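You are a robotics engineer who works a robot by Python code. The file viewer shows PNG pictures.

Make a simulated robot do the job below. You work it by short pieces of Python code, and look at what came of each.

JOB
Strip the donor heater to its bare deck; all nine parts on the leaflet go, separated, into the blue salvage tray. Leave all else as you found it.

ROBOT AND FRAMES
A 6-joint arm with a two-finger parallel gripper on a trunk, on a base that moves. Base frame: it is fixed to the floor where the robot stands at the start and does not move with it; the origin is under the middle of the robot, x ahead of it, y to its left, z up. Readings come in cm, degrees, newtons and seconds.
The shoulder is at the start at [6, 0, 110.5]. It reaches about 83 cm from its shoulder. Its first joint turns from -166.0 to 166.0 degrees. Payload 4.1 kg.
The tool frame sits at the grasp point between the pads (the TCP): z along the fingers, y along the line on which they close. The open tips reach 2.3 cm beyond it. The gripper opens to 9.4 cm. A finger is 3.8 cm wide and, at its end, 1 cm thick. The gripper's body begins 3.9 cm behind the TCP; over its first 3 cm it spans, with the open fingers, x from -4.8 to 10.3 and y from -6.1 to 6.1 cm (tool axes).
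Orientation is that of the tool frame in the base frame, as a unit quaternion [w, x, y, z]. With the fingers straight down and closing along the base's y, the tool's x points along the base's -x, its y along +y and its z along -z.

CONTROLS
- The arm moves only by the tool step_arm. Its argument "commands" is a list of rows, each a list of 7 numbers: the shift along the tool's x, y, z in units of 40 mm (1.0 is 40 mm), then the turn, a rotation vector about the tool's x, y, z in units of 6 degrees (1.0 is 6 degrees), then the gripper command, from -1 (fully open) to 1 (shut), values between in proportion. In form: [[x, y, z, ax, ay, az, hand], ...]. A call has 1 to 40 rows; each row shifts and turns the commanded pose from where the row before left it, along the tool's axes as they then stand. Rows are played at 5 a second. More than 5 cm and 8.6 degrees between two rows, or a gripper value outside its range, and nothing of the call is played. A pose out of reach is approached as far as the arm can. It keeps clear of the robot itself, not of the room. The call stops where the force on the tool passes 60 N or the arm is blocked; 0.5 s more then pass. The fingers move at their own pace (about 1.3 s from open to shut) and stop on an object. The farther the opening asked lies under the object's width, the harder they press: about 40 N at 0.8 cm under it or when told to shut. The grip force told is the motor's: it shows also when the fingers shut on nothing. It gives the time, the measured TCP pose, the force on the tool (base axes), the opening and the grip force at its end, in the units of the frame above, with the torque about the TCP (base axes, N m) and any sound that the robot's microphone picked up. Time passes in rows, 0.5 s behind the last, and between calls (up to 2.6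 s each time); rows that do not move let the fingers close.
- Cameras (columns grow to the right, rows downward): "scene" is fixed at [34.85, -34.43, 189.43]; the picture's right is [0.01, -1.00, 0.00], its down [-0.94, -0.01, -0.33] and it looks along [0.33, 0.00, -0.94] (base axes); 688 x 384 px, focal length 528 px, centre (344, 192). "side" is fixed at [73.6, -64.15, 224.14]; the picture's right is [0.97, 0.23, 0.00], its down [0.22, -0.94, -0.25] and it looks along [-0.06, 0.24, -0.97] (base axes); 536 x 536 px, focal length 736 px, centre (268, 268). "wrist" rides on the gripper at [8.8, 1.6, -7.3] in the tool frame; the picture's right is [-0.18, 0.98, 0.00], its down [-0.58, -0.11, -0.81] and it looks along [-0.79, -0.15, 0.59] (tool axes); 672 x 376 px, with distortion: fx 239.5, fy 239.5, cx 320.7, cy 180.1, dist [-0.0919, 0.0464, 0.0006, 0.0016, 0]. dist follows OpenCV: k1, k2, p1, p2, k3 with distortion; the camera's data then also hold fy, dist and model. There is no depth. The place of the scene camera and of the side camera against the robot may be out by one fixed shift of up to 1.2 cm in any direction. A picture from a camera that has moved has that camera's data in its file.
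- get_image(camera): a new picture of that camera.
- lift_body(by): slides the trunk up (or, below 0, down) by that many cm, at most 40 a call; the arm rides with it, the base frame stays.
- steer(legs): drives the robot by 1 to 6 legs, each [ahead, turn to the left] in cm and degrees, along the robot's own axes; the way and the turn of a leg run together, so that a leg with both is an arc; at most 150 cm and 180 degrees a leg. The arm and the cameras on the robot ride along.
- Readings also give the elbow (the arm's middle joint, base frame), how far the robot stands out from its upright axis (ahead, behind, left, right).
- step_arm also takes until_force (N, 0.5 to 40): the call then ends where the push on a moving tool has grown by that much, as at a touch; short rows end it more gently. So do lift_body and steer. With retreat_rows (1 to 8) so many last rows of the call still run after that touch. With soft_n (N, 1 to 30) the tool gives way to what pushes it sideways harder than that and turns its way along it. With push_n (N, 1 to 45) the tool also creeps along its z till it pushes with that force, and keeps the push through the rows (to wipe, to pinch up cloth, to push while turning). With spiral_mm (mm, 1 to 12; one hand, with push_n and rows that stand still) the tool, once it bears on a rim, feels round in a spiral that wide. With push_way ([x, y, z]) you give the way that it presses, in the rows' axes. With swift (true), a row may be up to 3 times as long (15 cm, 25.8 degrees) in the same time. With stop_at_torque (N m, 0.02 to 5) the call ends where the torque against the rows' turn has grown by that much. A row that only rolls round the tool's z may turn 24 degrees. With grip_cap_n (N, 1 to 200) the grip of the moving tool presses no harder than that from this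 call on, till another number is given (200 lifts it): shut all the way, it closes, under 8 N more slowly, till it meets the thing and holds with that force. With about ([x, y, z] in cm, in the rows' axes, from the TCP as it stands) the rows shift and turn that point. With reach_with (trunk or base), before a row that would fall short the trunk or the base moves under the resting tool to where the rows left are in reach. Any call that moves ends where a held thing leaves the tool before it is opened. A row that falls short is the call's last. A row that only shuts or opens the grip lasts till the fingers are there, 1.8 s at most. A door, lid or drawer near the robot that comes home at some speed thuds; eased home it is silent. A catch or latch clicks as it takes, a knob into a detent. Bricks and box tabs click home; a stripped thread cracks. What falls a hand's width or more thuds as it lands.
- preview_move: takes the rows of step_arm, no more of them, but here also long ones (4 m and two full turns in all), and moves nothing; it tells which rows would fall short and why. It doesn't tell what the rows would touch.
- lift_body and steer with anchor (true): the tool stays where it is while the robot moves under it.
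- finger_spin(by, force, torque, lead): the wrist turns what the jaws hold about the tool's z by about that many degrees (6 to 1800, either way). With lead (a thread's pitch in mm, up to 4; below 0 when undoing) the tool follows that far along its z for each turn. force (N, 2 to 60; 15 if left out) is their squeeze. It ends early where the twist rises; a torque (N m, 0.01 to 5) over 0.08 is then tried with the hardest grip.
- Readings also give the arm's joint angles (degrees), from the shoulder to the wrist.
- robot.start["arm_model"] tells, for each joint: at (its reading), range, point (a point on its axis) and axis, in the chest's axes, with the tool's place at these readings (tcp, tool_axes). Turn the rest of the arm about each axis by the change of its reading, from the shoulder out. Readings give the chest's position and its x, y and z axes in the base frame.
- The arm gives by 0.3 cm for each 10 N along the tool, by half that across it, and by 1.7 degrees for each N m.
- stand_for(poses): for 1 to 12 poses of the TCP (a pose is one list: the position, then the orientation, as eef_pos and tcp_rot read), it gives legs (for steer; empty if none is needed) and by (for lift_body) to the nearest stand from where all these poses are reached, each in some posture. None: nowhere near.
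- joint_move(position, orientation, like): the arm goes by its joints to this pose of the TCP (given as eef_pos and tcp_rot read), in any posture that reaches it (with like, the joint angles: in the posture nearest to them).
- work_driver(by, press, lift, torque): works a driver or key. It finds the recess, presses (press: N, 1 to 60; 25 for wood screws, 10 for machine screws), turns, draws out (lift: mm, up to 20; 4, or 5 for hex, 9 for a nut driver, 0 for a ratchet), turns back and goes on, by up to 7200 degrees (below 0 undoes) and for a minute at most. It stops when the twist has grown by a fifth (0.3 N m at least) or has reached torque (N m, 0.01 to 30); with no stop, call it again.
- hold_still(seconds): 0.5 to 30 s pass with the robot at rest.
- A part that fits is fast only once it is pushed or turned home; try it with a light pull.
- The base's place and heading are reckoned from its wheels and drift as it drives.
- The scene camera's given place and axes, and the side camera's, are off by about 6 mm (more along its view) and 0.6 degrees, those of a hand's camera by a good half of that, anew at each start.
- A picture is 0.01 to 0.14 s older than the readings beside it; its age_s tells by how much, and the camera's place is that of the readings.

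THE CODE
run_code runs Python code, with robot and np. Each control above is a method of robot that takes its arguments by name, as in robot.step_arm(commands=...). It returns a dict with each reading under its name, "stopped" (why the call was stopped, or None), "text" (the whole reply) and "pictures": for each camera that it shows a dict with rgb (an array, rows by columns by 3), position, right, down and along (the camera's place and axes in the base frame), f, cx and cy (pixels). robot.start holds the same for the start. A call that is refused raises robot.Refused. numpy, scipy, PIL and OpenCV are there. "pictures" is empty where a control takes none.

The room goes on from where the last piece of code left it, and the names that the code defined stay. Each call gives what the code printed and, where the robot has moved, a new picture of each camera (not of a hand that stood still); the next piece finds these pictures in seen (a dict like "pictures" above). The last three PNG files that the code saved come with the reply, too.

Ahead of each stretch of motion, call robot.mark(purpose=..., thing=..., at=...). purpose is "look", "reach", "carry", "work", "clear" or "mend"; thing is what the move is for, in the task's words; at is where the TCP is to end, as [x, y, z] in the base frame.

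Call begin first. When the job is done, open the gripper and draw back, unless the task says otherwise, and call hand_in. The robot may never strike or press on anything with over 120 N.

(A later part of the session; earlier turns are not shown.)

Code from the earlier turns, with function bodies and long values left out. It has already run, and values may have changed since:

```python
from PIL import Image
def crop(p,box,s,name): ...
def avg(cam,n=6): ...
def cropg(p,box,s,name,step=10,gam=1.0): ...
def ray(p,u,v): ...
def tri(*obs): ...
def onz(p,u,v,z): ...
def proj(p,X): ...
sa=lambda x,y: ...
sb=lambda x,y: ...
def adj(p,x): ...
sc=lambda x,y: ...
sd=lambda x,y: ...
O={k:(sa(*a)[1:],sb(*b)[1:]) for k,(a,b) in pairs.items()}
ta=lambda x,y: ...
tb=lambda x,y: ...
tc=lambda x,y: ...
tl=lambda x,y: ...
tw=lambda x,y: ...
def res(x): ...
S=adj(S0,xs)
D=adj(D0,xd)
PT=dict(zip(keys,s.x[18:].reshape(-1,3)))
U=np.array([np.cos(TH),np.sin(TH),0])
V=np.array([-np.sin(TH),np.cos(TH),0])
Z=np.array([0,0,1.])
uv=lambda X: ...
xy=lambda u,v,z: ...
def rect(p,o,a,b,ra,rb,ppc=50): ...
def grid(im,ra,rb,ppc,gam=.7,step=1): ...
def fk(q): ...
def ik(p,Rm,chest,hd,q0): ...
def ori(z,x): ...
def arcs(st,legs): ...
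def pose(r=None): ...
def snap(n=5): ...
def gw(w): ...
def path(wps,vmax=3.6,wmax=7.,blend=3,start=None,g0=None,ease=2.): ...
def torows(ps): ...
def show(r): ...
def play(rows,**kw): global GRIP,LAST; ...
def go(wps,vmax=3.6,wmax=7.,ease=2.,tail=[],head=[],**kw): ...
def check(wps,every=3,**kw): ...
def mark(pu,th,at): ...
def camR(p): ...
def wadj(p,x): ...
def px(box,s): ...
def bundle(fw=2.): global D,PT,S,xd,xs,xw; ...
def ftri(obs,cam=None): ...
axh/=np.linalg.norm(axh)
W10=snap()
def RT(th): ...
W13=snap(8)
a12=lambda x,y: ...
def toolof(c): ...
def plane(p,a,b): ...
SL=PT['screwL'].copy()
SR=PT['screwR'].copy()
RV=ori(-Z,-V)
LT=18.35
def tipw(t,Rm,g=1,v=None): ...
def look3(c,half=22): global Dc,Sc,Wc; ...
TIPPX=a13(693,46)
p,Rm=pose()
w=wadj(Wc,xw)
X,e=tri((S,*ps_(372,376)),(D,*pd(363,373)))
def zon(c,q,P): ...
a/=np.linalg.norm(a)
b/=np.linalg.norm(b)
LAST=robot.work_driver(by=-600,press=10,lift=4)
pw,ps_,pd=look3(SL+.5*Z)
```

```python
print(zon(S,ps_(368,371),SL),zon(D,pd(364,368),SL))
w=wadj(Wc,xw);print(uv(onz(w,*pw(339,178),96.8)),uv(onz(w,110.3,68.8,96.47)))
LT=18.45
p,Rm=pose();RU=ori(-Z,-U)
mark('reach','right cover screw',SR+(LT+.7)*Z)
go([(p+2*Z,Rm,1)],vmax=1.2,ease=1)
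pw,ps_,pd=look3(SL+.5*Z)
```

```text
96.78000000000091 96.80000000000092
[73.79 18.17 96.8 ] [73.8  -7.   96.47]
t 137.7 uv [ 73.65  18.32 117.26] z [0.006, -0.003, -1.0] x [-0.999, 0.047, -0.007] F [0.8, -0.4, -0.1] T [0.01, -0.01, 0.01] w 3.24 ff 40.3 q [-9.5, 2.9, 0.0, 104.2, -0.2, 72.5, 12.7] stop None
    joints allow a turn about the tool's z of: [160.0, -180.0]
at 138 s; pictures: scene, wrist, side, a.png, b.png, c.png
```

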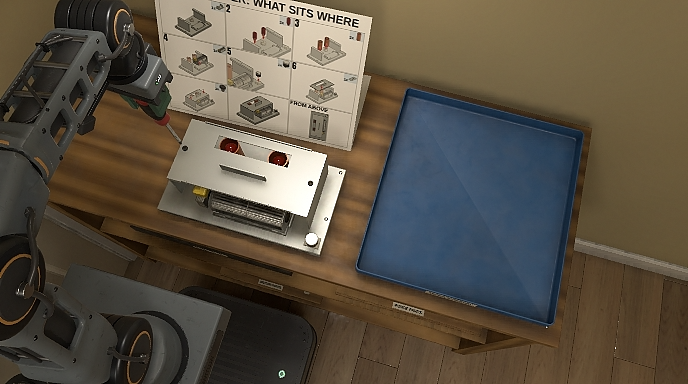

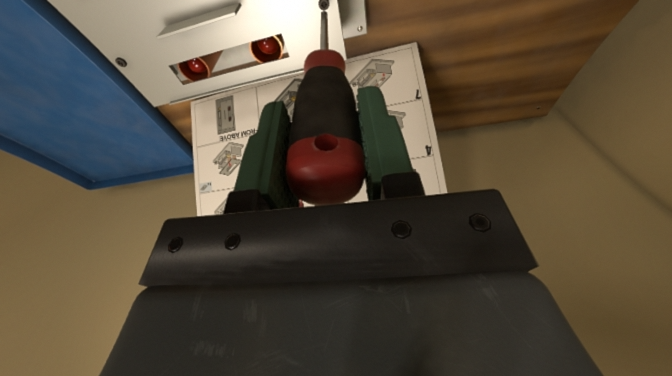

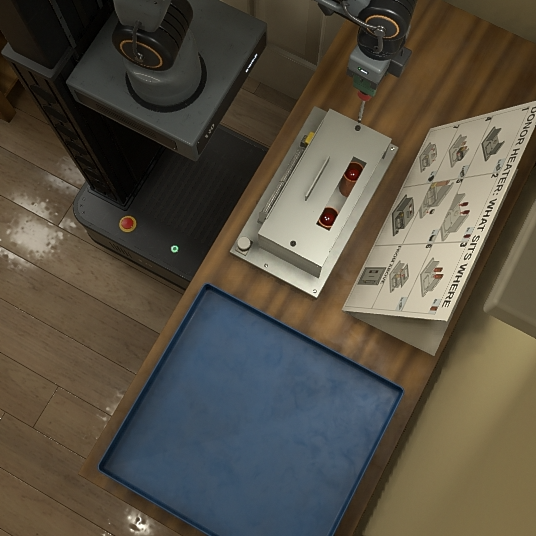

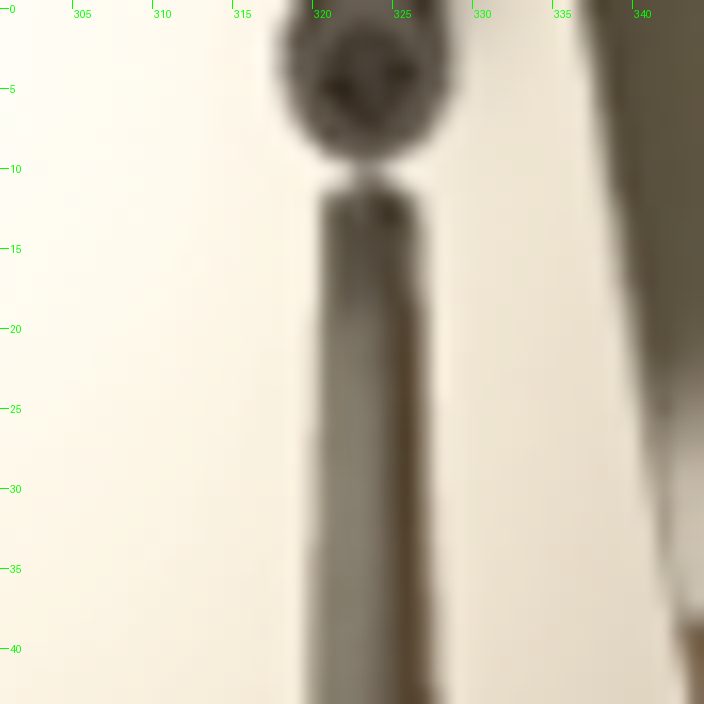

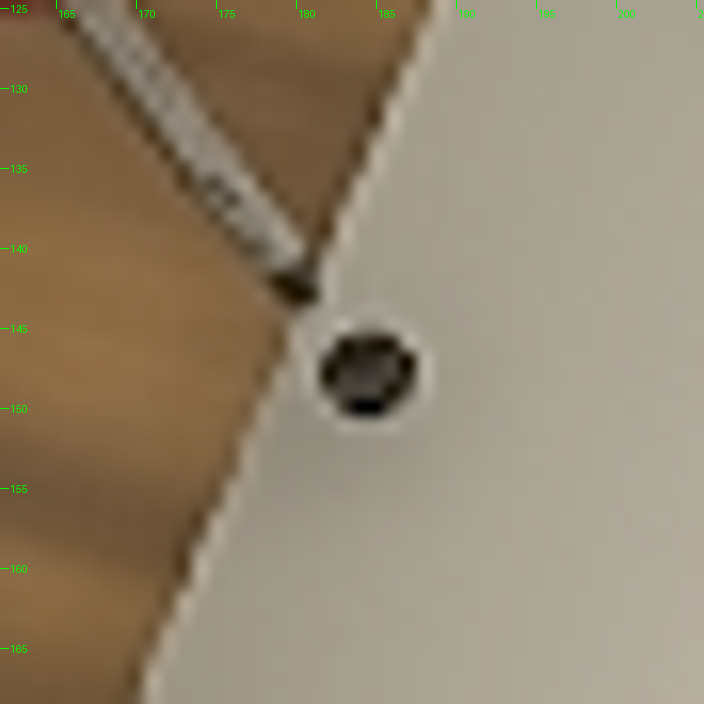

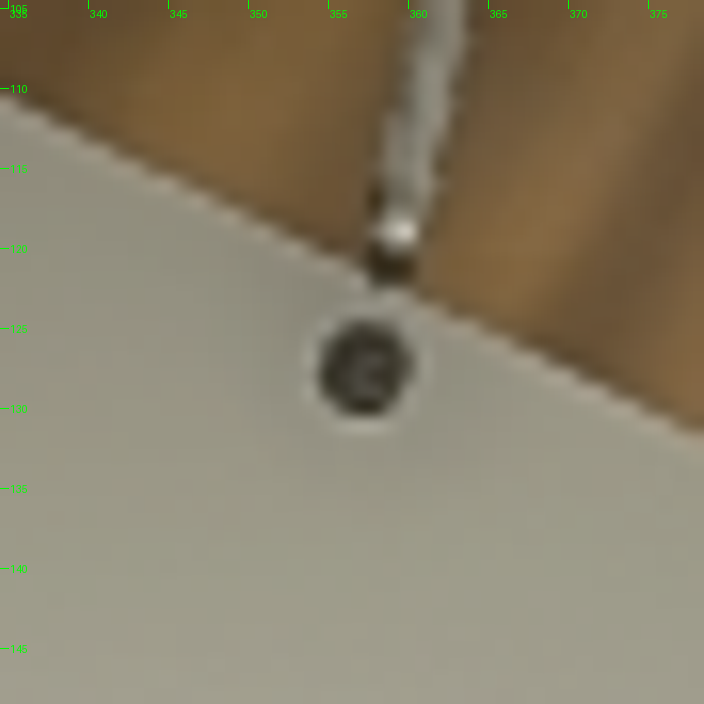

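```python
RR=ori(-Z,-U+.45*V)
go([tipw(xy(73.9,12,99.8),Rm),tipw(xy(73.9,-3,99.8),RR),tipw(SR+.8*Z,RR,1,2.)])
pw,ps_,pd=look3(SR+.5*Z)
w=wadj(Wc,xw);p,Rt=toolof(w);print(uv(p+LT*Rt[:,2]),uv(onz(w,*TIPPX,p[2]-LT)),uv(SR))
```

```text
t 140.4 uv [ 73.53  -6.96 115.91] z [0.004, 0.002, -1.0] x [-0.915, 0.403, -0.003] F [-0.2, 0.8, -1.7] T [0.02, -0.02, -0.03] w 3.24 ff 39.7 q [26.7, 10.3, 0.0, 97.6, 0.2, 71.8, -2.5] stop None
    joints allow a turn about the tool's z of: [170.0, -170.0]
[73.69 -6.95 97.59] [73.63 -6.91 97.58] [73.69 -7.08 96.65]
at 140 s; pictures: scene, wrist, side, a.png, b.png, c.png
```

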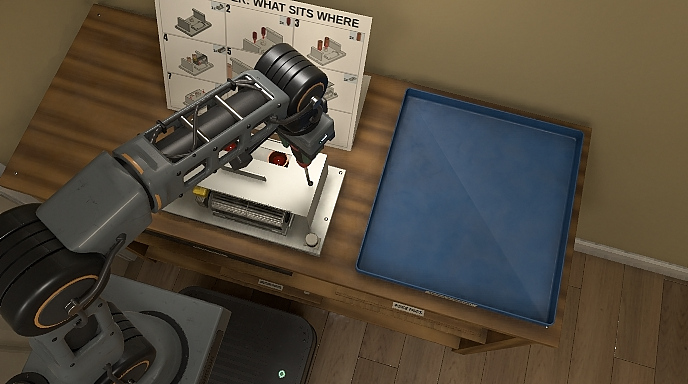

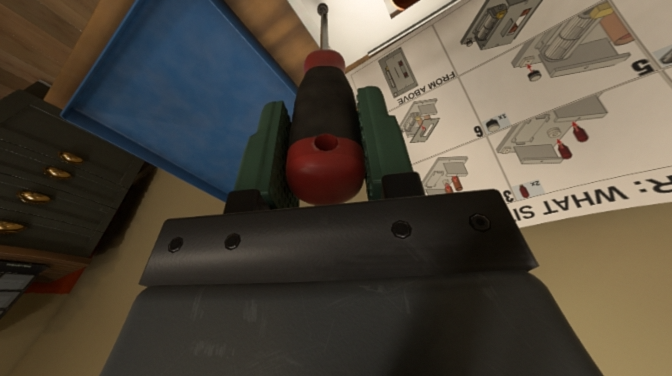

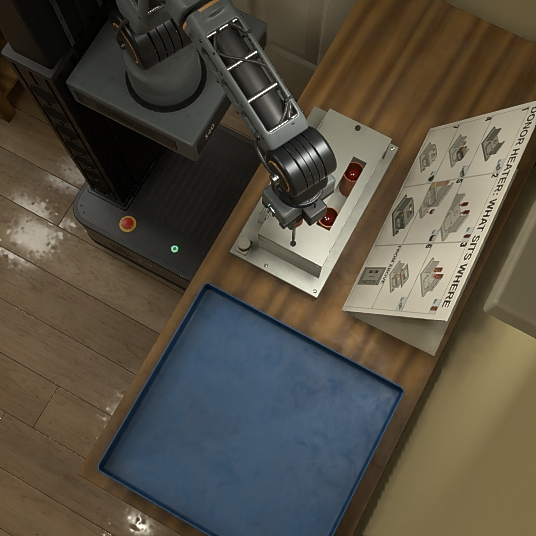

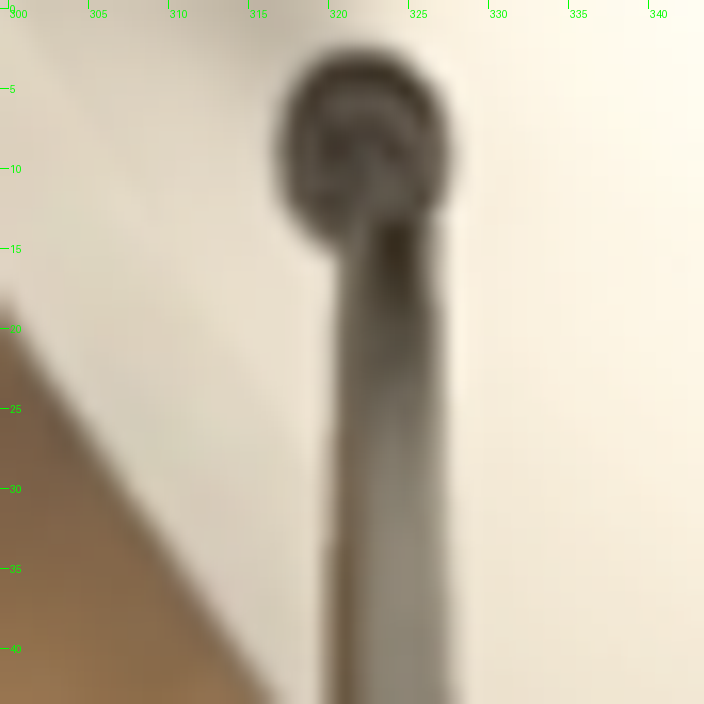

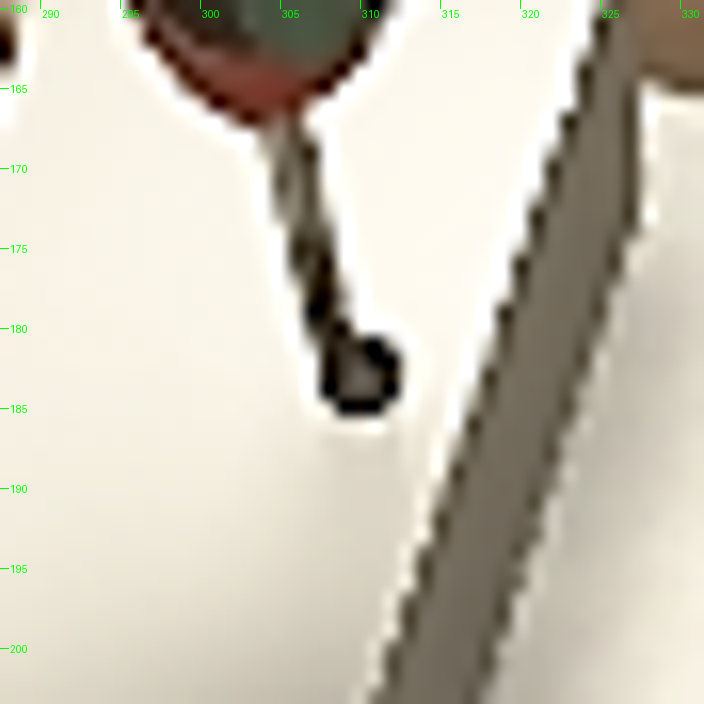

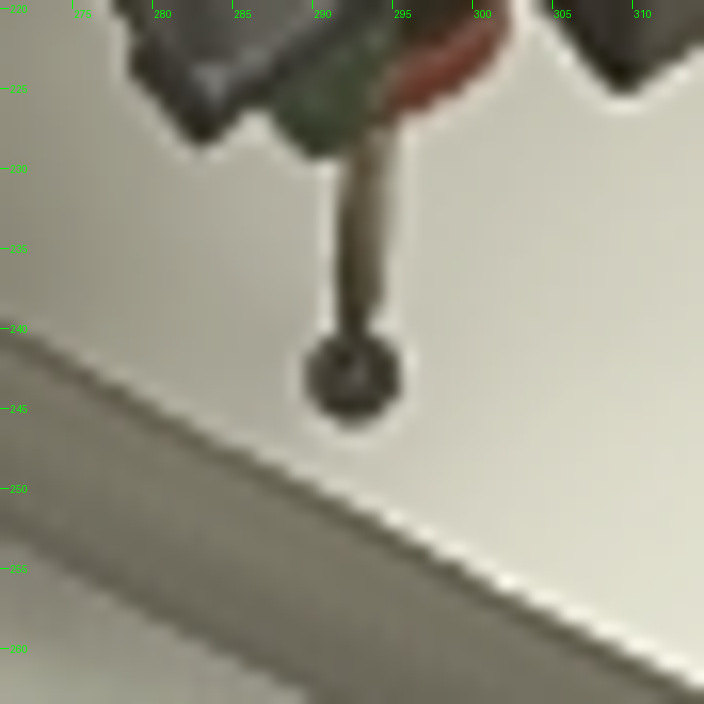

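```python
p,Rm=pose()
go([(p-.15*V+.05*U-.35*Z,Rm,1)],vmax=.5,ease=.5)
mark('work','right cover screw',SR+LT*Z)
LAST=robot.work_driver(by=-1080,press=10,lift=4);show(LAST)
pw,ps_,pd=look3(SR+.5*Z)
```

```text
t 141.2 uv [ 73.69  -7.1  115.52] z [0.004, 0.002, -1.0] x [-0.915, 0.403, -0.003] F [-0.1, 0.0, -0.8] T [0.02, -0.03, 0.01] w 3.24 ff 39.4 q [26.9, 10.7, 0.0, 97.9, 0.2, 71.3, -2.7] stop None
    joints allow a turn about the tool's z of: [170.0, -170.0]
t 196.9 uv [ 73.52  -7.12 115.44] z [0.004, 0.012, -1.0] x [0.349, -0.937, -0.01] F [0.5, -1.1, -0.8] T [-0.01, 0.03, 0.01] w 3.23 ff 39.9 q [27.2, 10.8, 0.0, 97.9, 0.8, 71.6, -137.5] stop None
    turned: -384.0
at 197 s; pictures: scene, wrist, side, a.png, b.png, c.png
```

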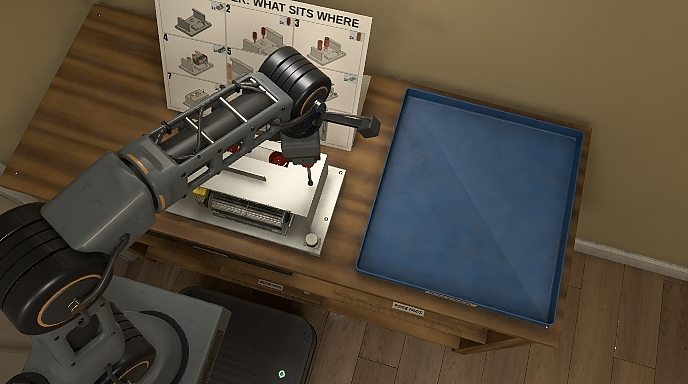

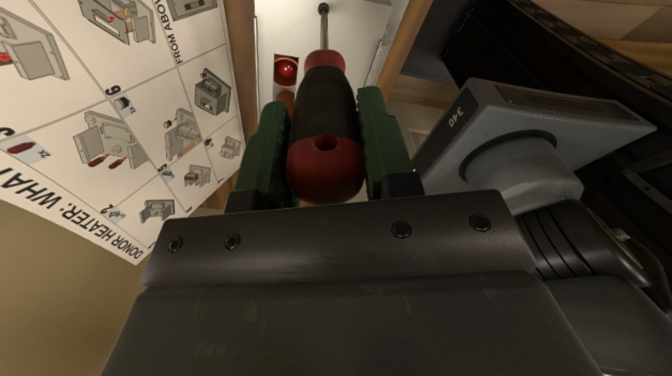

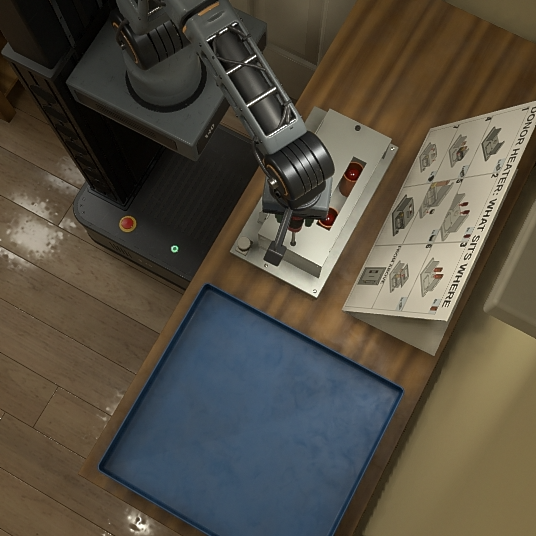

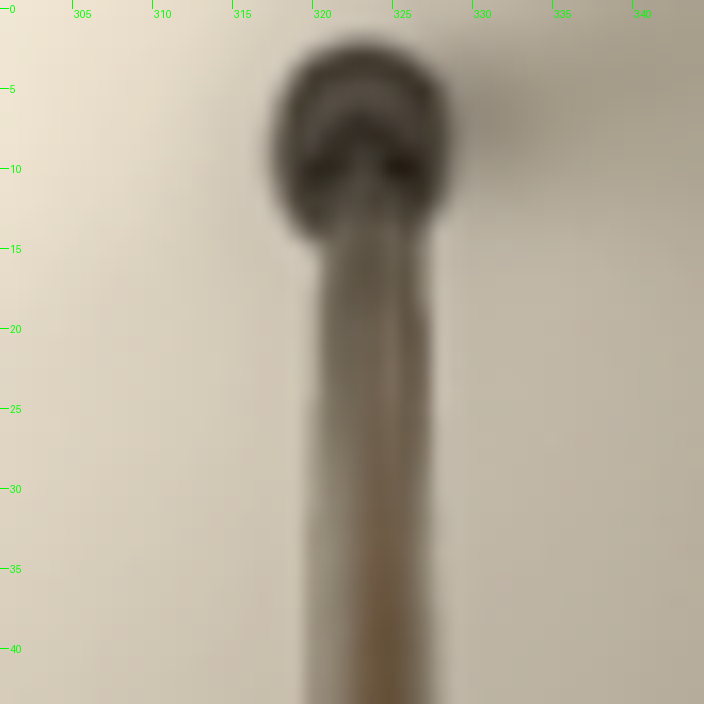

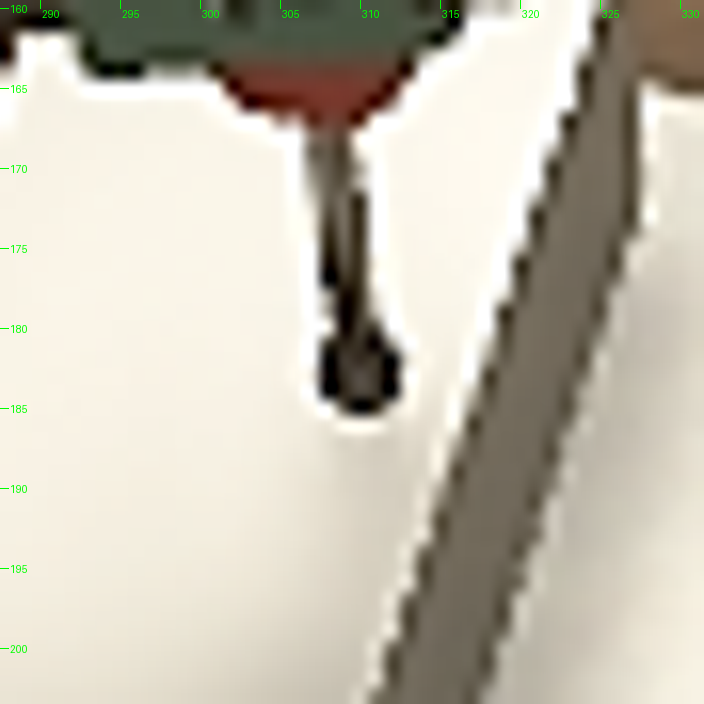

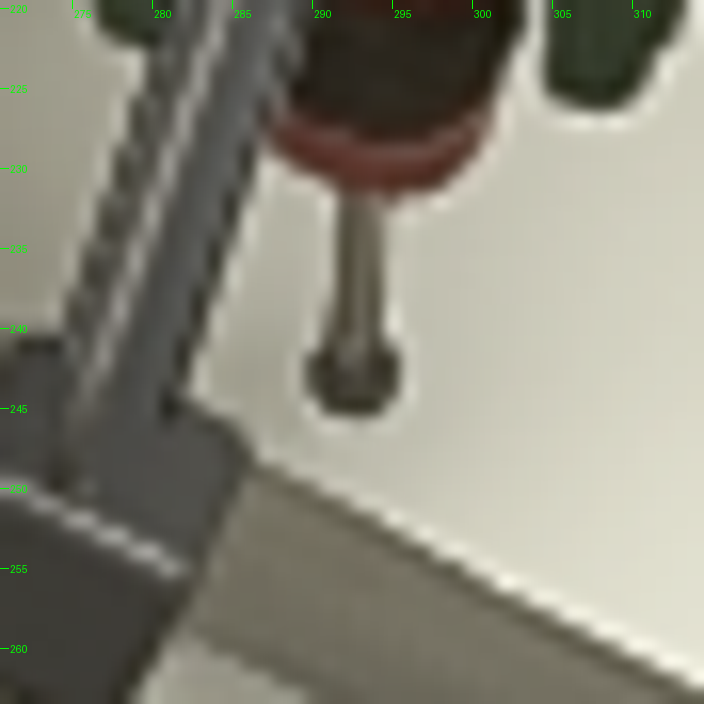

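```python
LAST=robot.work_driver(by=-690,press=10,lift=4);show(LAST)
pw,ps_,pd=look3(SR+.5*Z)
```

```text
t 236.0 uv [ 73.6   -7.02 115.29] z [0.005, -0.005, -1.0] x [-0.8, 0.6, -0.007] F [0.7, -0.8, -1.1] T [-0.06, -0.02, -0.02] w 3.23 ff 39.6 q [26.6, 10.6, 0.0, 98.5, -0.2, 70.4, 10.8] stop None
    turned: -688.0
at 236 s; pictures: scene, wrist, side, a.png, b.png, c.png
```

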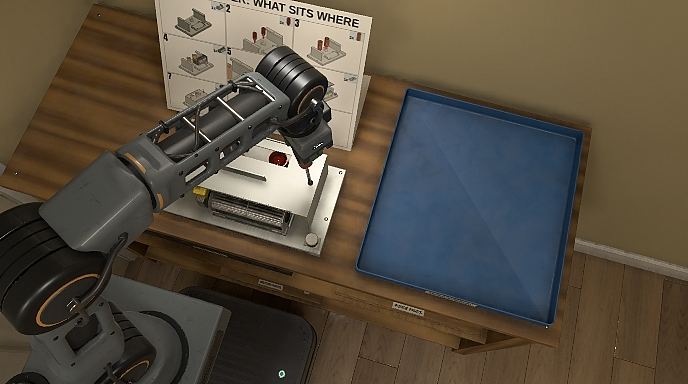

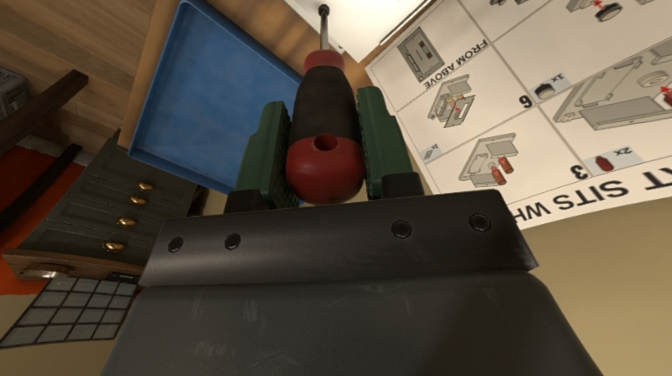

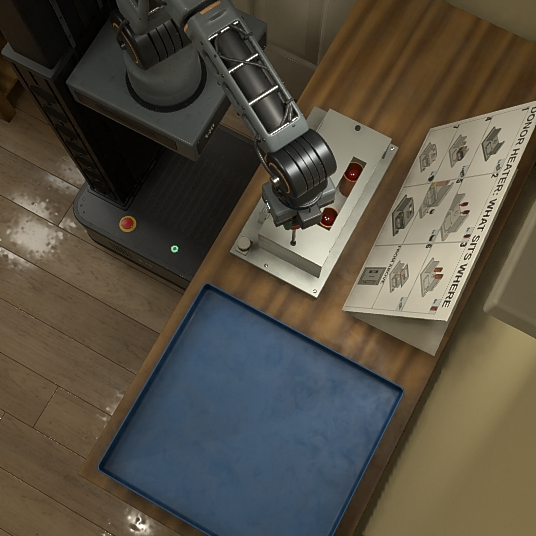

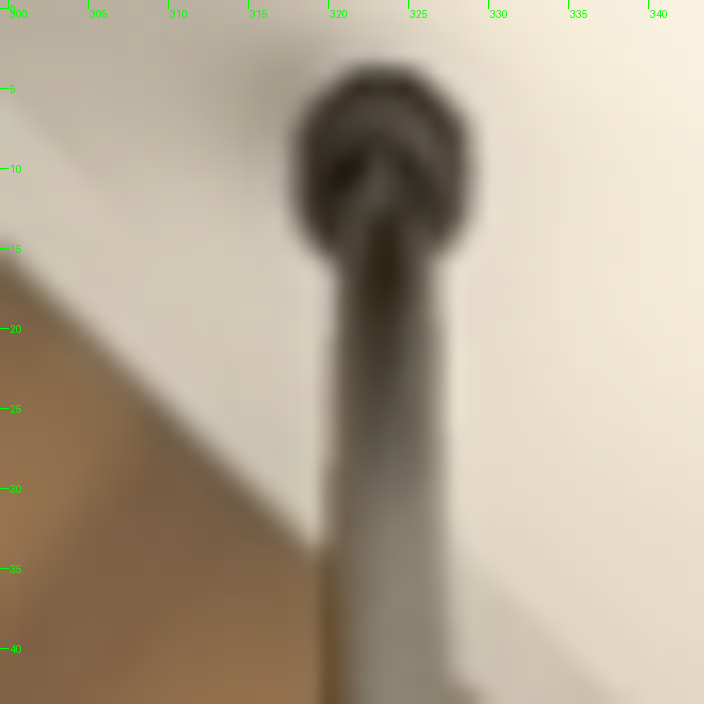

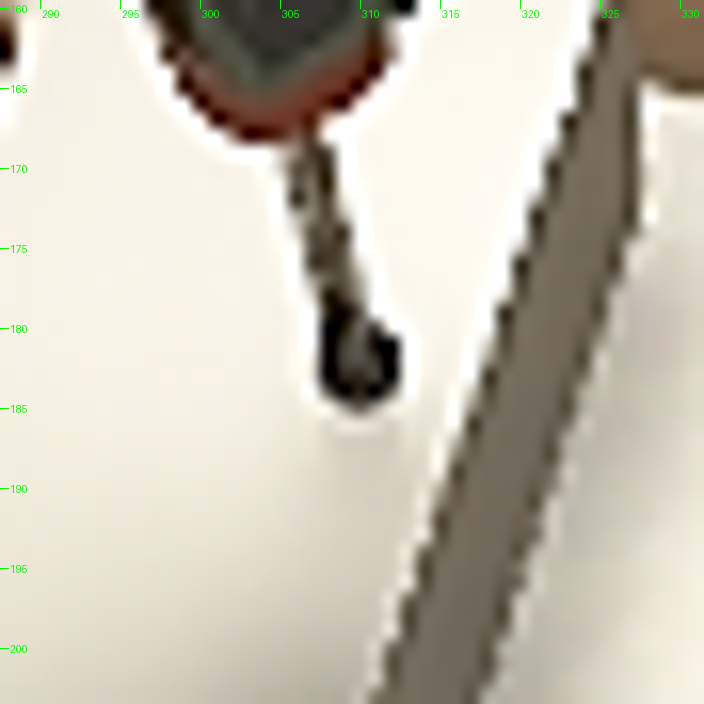

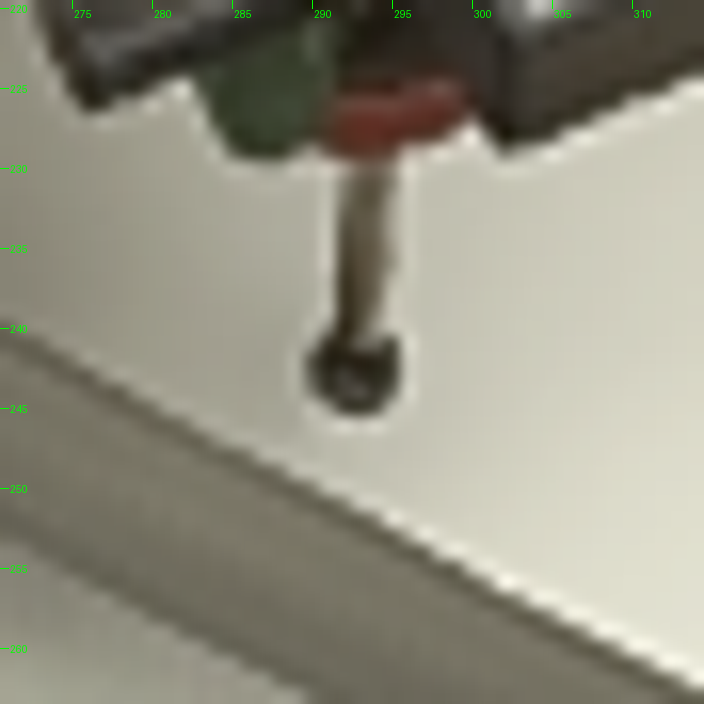

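```python
print(zon(S,ps_(358,366),SR),zon(D,pd(354,368),SR))
def RA(th):t=np.radians(th);return ori(-Z*np.cos(t)+axh*np.sin(t),axh*np.cos(t)+Z*np.sin(t))
TP=xy(72.5,50.4,85.1)
p,Rm=pose()
mark('carry','screwdriver',TP-17.8*axh+2.3*Z)
wps=[(p+3*Z,Rm,1,1.5),tipw(xy(74,2,101.5),RA(3)),tipw(xy(73.5,25,101.5),RA(12)),tipw(TP+5*Z-3*V,RA(30)),tipw(TP+.4*Z,RA(30),1,1.5)]
check(wps)
go(wps)
Wc=snap()
```

```text
96.73000000000089 96.7500000000009
0 [ 73.6   -7.02 115.29] [27. 11.  0. 98. -0. 71. 11.] 0.0
3 [ 73.71  -6.28 117.97] [26.  9.  0. 95. -0. 75. 10.] 0.0
6 [ 75.     2.81 119.82] [13.  8.  0. 94.  0. 81.  8.] 0.0
9 [ 76.06  13.21 119.73] [-1. 10.  0. 92.  3. 85. 20.] 0.0
12 [ 77.16  23.47 119.09] [-13.  17.   0.  84.   7.  89.  32.] 0.0
15 [ 78.8   32.24 113.96] [-20.  30.   0.  75.  12.  90.  39.] 0.0
18 [ 80.51  40.85 108.33] [-26.  47.   0.  58.  19.  94.  45.] 0.0
21 [ 81.19  45.73 103.88] [-29.  59.   0.  44.  23.  97.  48.] 0.0
24 [ 81.19  47.3  101.48] [-31.  63.   0.  40.  23.  96.  49.] 0.0
t 241.1 uv [ 81.41  47.12 101.45] z [-0.466, 0.173, -0.868] x [-0.816, 0.295, 0.497] F [1.3, 1.1, -0.6] T [-0.04, 0.0, -0.02] w 3.23 ff 40.7 q [-30.4, 63.0, 0.0, 40.9, 22.9, 95.4, 49.1] stop None
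    joints allow a turn about the tool's z of: [120.0, -220.0]
at 241 s; pictures: scene, wrist, side
```

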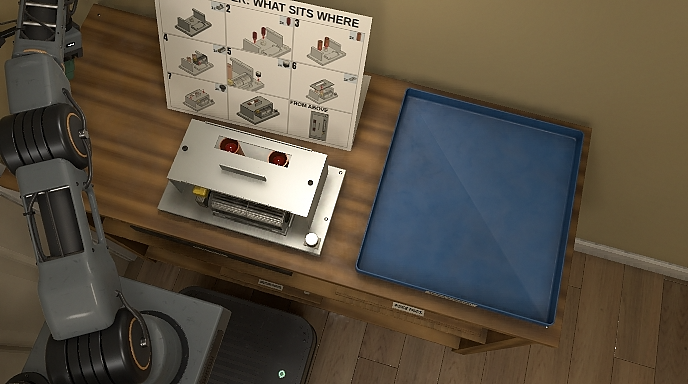

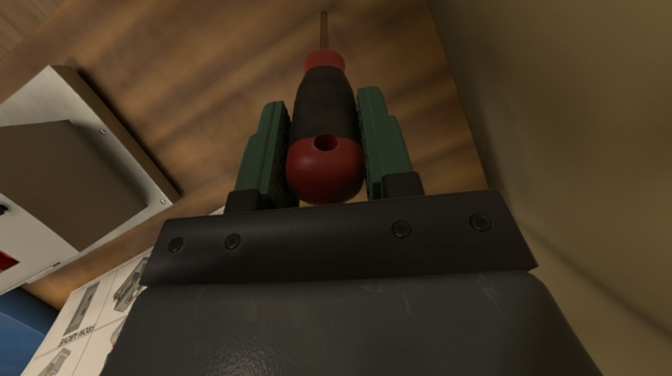

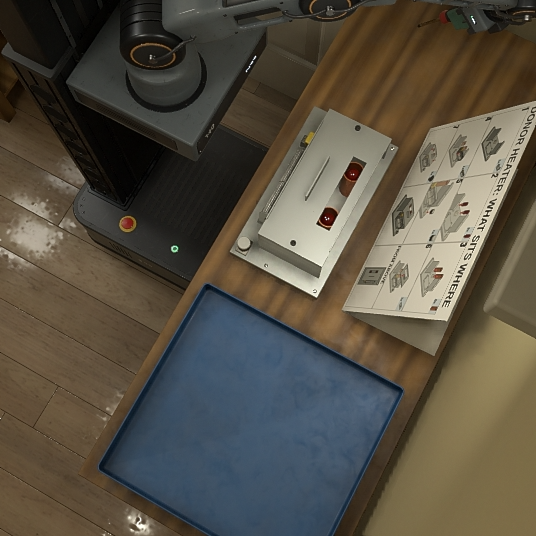

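```python
def piv(phi,dz=0):
    f=np.radians(phi);t=np.degrees(np.arcsin((18.07-17.95*np.sin(f))/18.2));Rm=RA(t)
    c=TP+dz*Z+17.95*(-axh*np.sin(f)+Z*np.cos(f));return (c-.5*Rm[:,2],Rm,1)
go([piv(30)+(.4,)]+[piv(a) for a in range(35,71,5)],vmax=1.3,head=[1.,1.],grip_cap_n=7)
Wc=snap();cropg(Wc,(170,0,470,215),4,'a.png',step=10,gam=.6)
```

```text
t 244.5 uv [88.37 44.86 91.66] z [-0.061, 0.024, -0.998] x [-0.941, 0.332, 0.066] F [0.5, 0.4, 1.4] T [0.13, 0.18, 0.0] w 3.19 ff 7.5 q [-30.7, 68.8, 0.0, 42.7, 3.3, 70.9, 49.5] stop None
    joints allow a turn about the tool's z of: [120.0, -220.0]
at 244 s; pictures: scene, wrist, side, a.png
```

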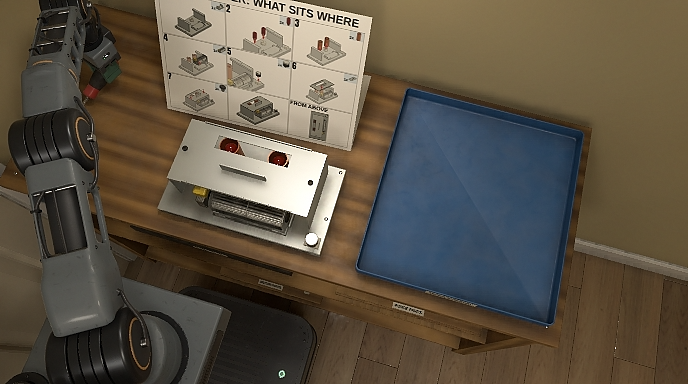

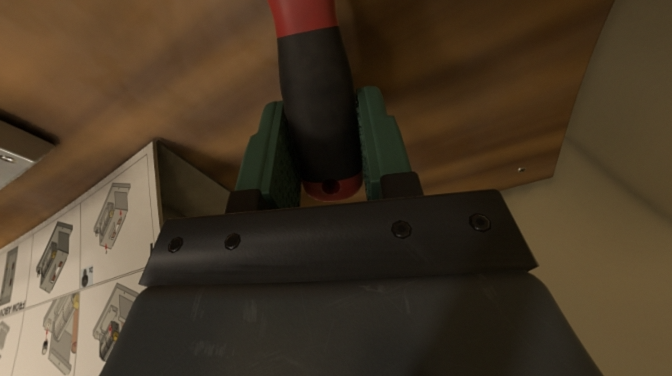

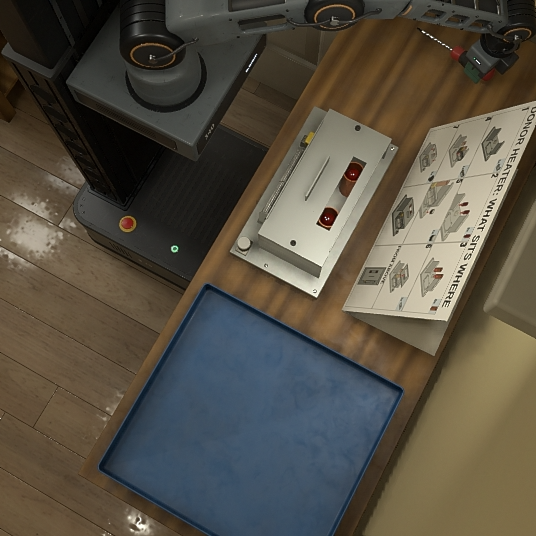

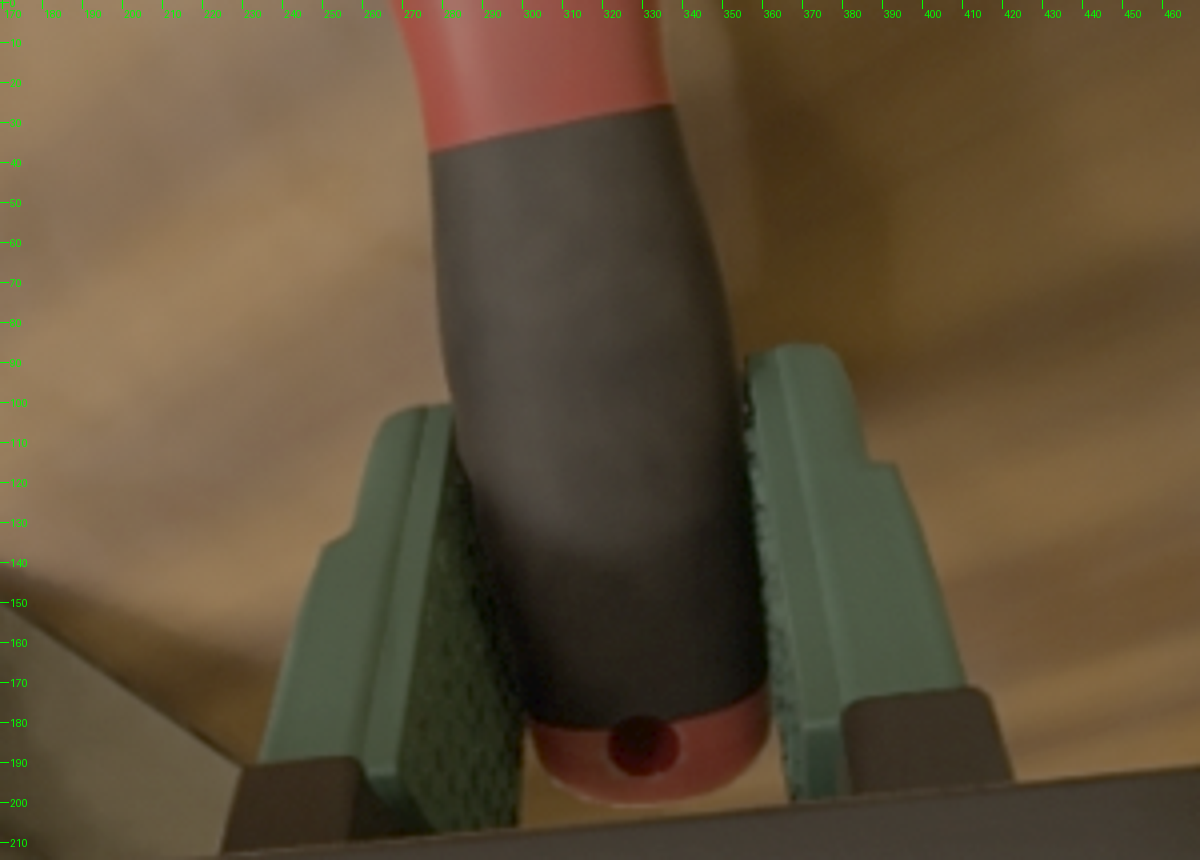

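```python
e=piv(84);e=(np.r_[e[0][:2],87.4],e[1],1,.4)
go([piv(76),piv(81),e],vmax=.9,ease=1,until_force=5)
if pose()[0][2]<88.1:
    p,Rm=pose()
    mark('clear','screwdriver',p+4*Z)
    go([(p+4*Z,Rm,gw(5.2))],head=[gw(5.2)],vmax=2,ease=1,grip_cap_n=200)
    RL=ori(-Z,-U+.3*V)
    mark('reach','left cover screw',np.r_[SL[:2],98.85])
    go([(xy(82,36,103),Rm,gw(4)),(np.r_[SL[:2],103.5]+3*V,RL,gw(3)),(np.r_[SL[:2],100.8],RL,gw(3),1.5)])
Wc=snap(8);cropg(Wc,(240,50,400,170),7,'a.png',step=10,gam=.8)
```

```text
t 247.2 uv [89.31 44.39 87.72] z [-0.012, 0.0, -1.0] x [-0.942, 0.337, 0.011] F [-0.7, -0.3, 1.8] T [0.03, 0.01, 0.01] w 3.19 ff 7.6 q [-30.8, 73.4, 0.0, 40.9, 0.4, 66.4, 50.8] stop stopped in row 8: the force on the tool changed by as much as was asked; the commanded pose now lies on the row's line, as far along as the tool got
    joints allow a turn about the tool's z of: [120.0, -220.0]
    stopped in row 8: the force on the tool changed by as much as was asked; the commanded pose now lies on the row's line, as far along as the tool got
t 249.1 uv [89.48 44.28 91.87] z [-0.012, 0.0, -1.0] x [-0.942, 0.337, 0.011] F [0.4, -0.4, -0.2] T [-0.01, 0.04, -0.02] w 5.19 ff 0.1 q [-30.6, 68.9, 0.0, 42.3, 0.4, 69.4, 50.7] stop None
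    joints allow a turn about the tool's z of: [120.0, -220.0]
t 252.2 uv [ 73.6   18.39 100.72] z [-0.002, 0.002, -1.0] x [-0.957, 0.291, 0.002] F [1.1, 0.0, 0.2] T [-0.02, 0.01, -0.02] w 3.06 ff 0.1 q [-9.5, 16.1, 0.0, 118.6, 0.1, 45.5, 26.7] stop None
    joints allow a turn about the tool's z of: [140.0, -200.0]
at 252 s; pictures: scene, wrist, side, a.png
```

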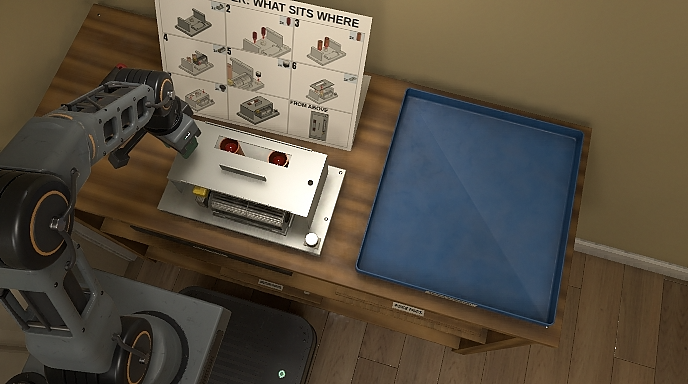

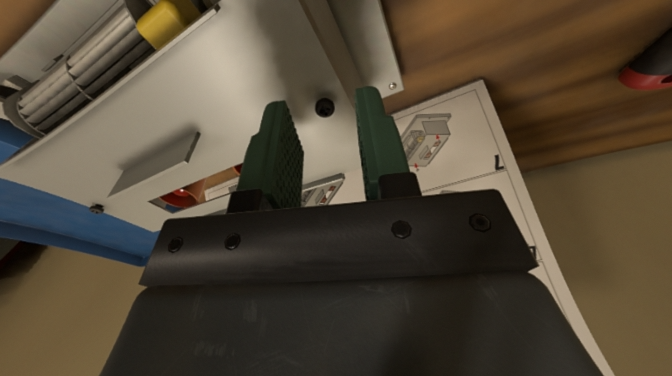

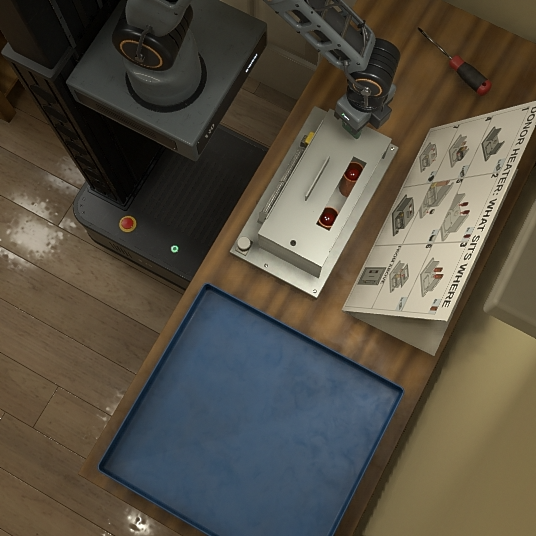

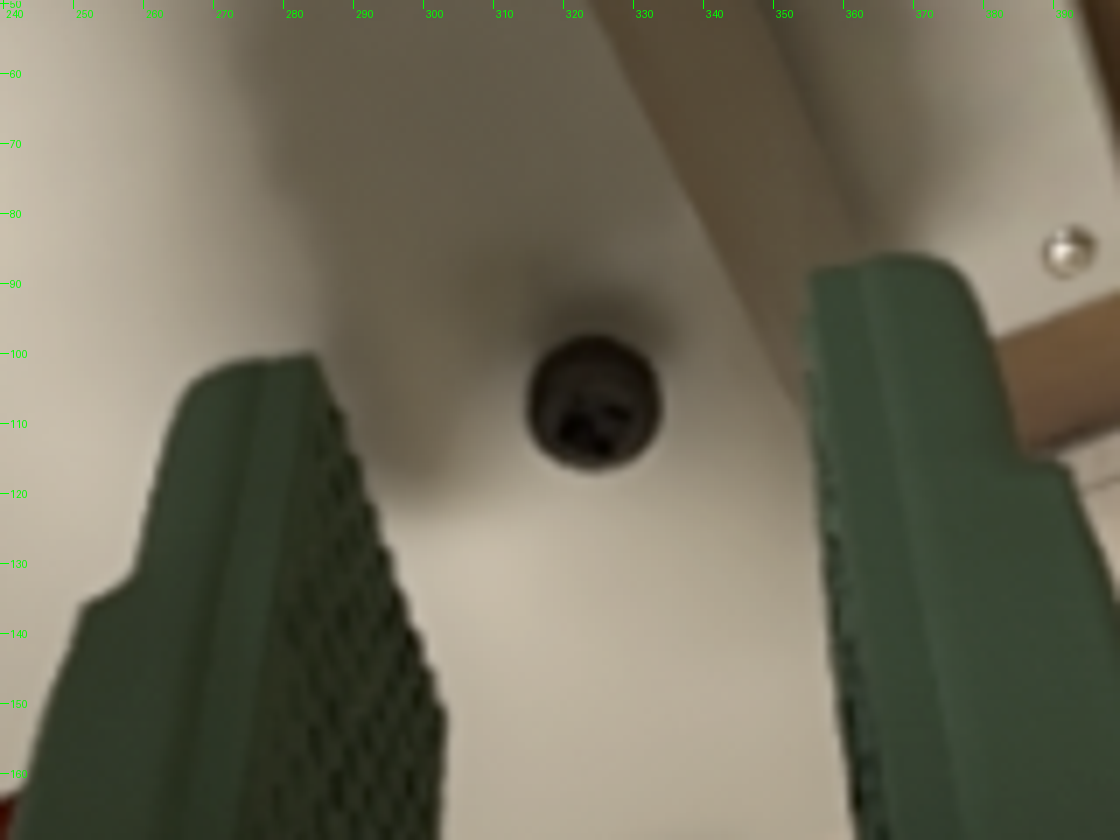

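```python
w=wadj(Wc,xw);pc,Rt=toolof(w);q=px((240,50),7)
X=onz(w,*q(594,403),96.8);print(uv(X),uv(pc),Rt.T@(X-pc))
p,Rm=pose();d=X-pc;d[2]=98.88-pc[2]
go([(p+d,RL,gw(2.2))],vmax=.5,ease=1,until_force=4)
Wc=snap(8);cropg(Wc,(240,70,400,190),7,'a.png',step=10,gam=.7)
w=wadj(Wc,xw);pc,Rt=toolof(w);print(uv(pc),proj(w,pc+Rt[:,2]*(pc[2]-96.8)))
```

```text
[73.7  18.16 96.8 ] [ 73.53  18.29 100.77] [-0.21 -0.09  3.97]
t 253.6 uv [73.89 18.09 98.7 ] z [0.0, 0.0, -1.0] x [-0.959, 0.285, 0.0] F [-0.2, 0.1, -0.5] T [-0.02, -0.01, 0.0] w 2.17 ff 0.0 q [-9.2, 18.7, 0.0, 118.9, 0.0, 42.5, 26.2] stop None
    joints allow a turn about the tool's z of: [140.0, -200.0]
[73.72 18.19 98.77] [325.79 128.28]
at 254 s; pictures: scene, wrist, side, a.png
```

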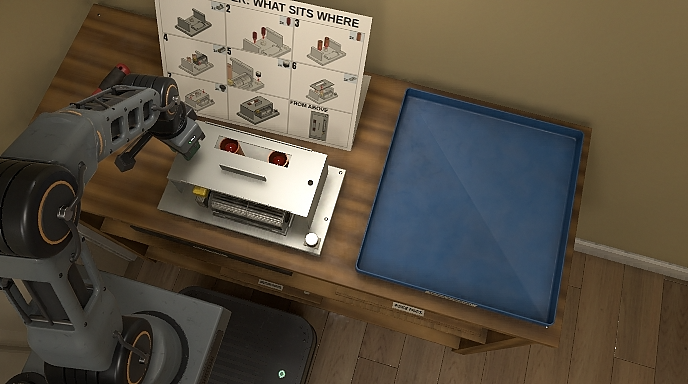

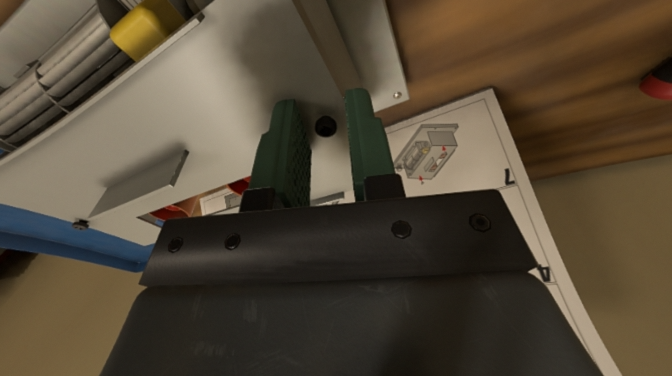

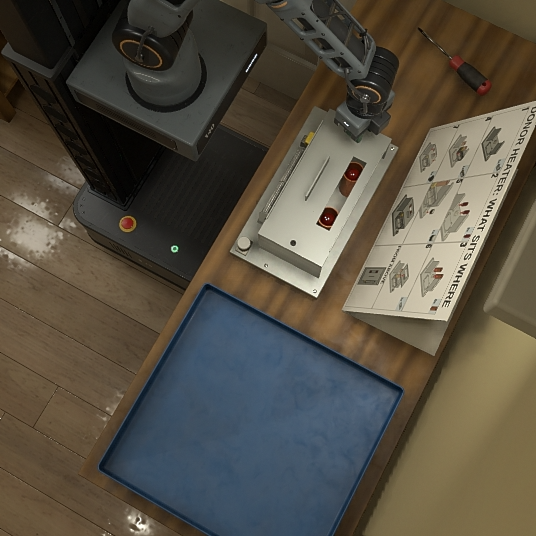

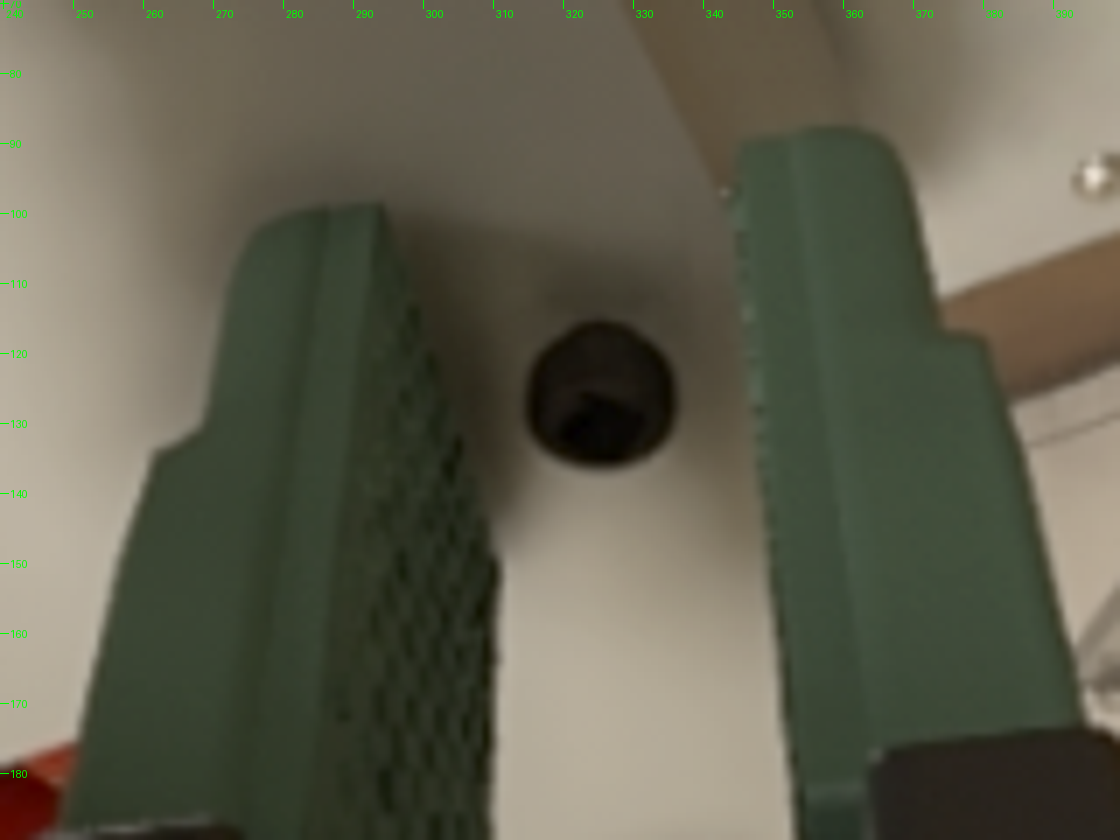

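```python
mark('work','left cover screw',pose()[0]+.3*Z)
LAST=robot.finger_spin(by=-1440,force=15,lead=-0.9);show(LAST)
Wc=snap(8);cropg(Wc,(240,70,400,190),7,'a.png',step=10,gam=.6)
```

```text
t 267.4 uv [73.7  18.09 99.33] z [-0.002, 0.002, -1.0] x [0.96, -0.281, -0.002] F [0.2, 0.0, 0.5] T [-0.02, -0.01, 0.0] w 0.99 ff 20.4 q [-9.1, 17.9, 0.0, 118.9, 0.2, 43.4, -154.5] stop it has come off its thread and is still held
    fingers rolled: -360.0
    strokes: 3
    stopped: it has come off its thread and is still held
at 267 s; pictures: scene, wrist, side, a.png
```

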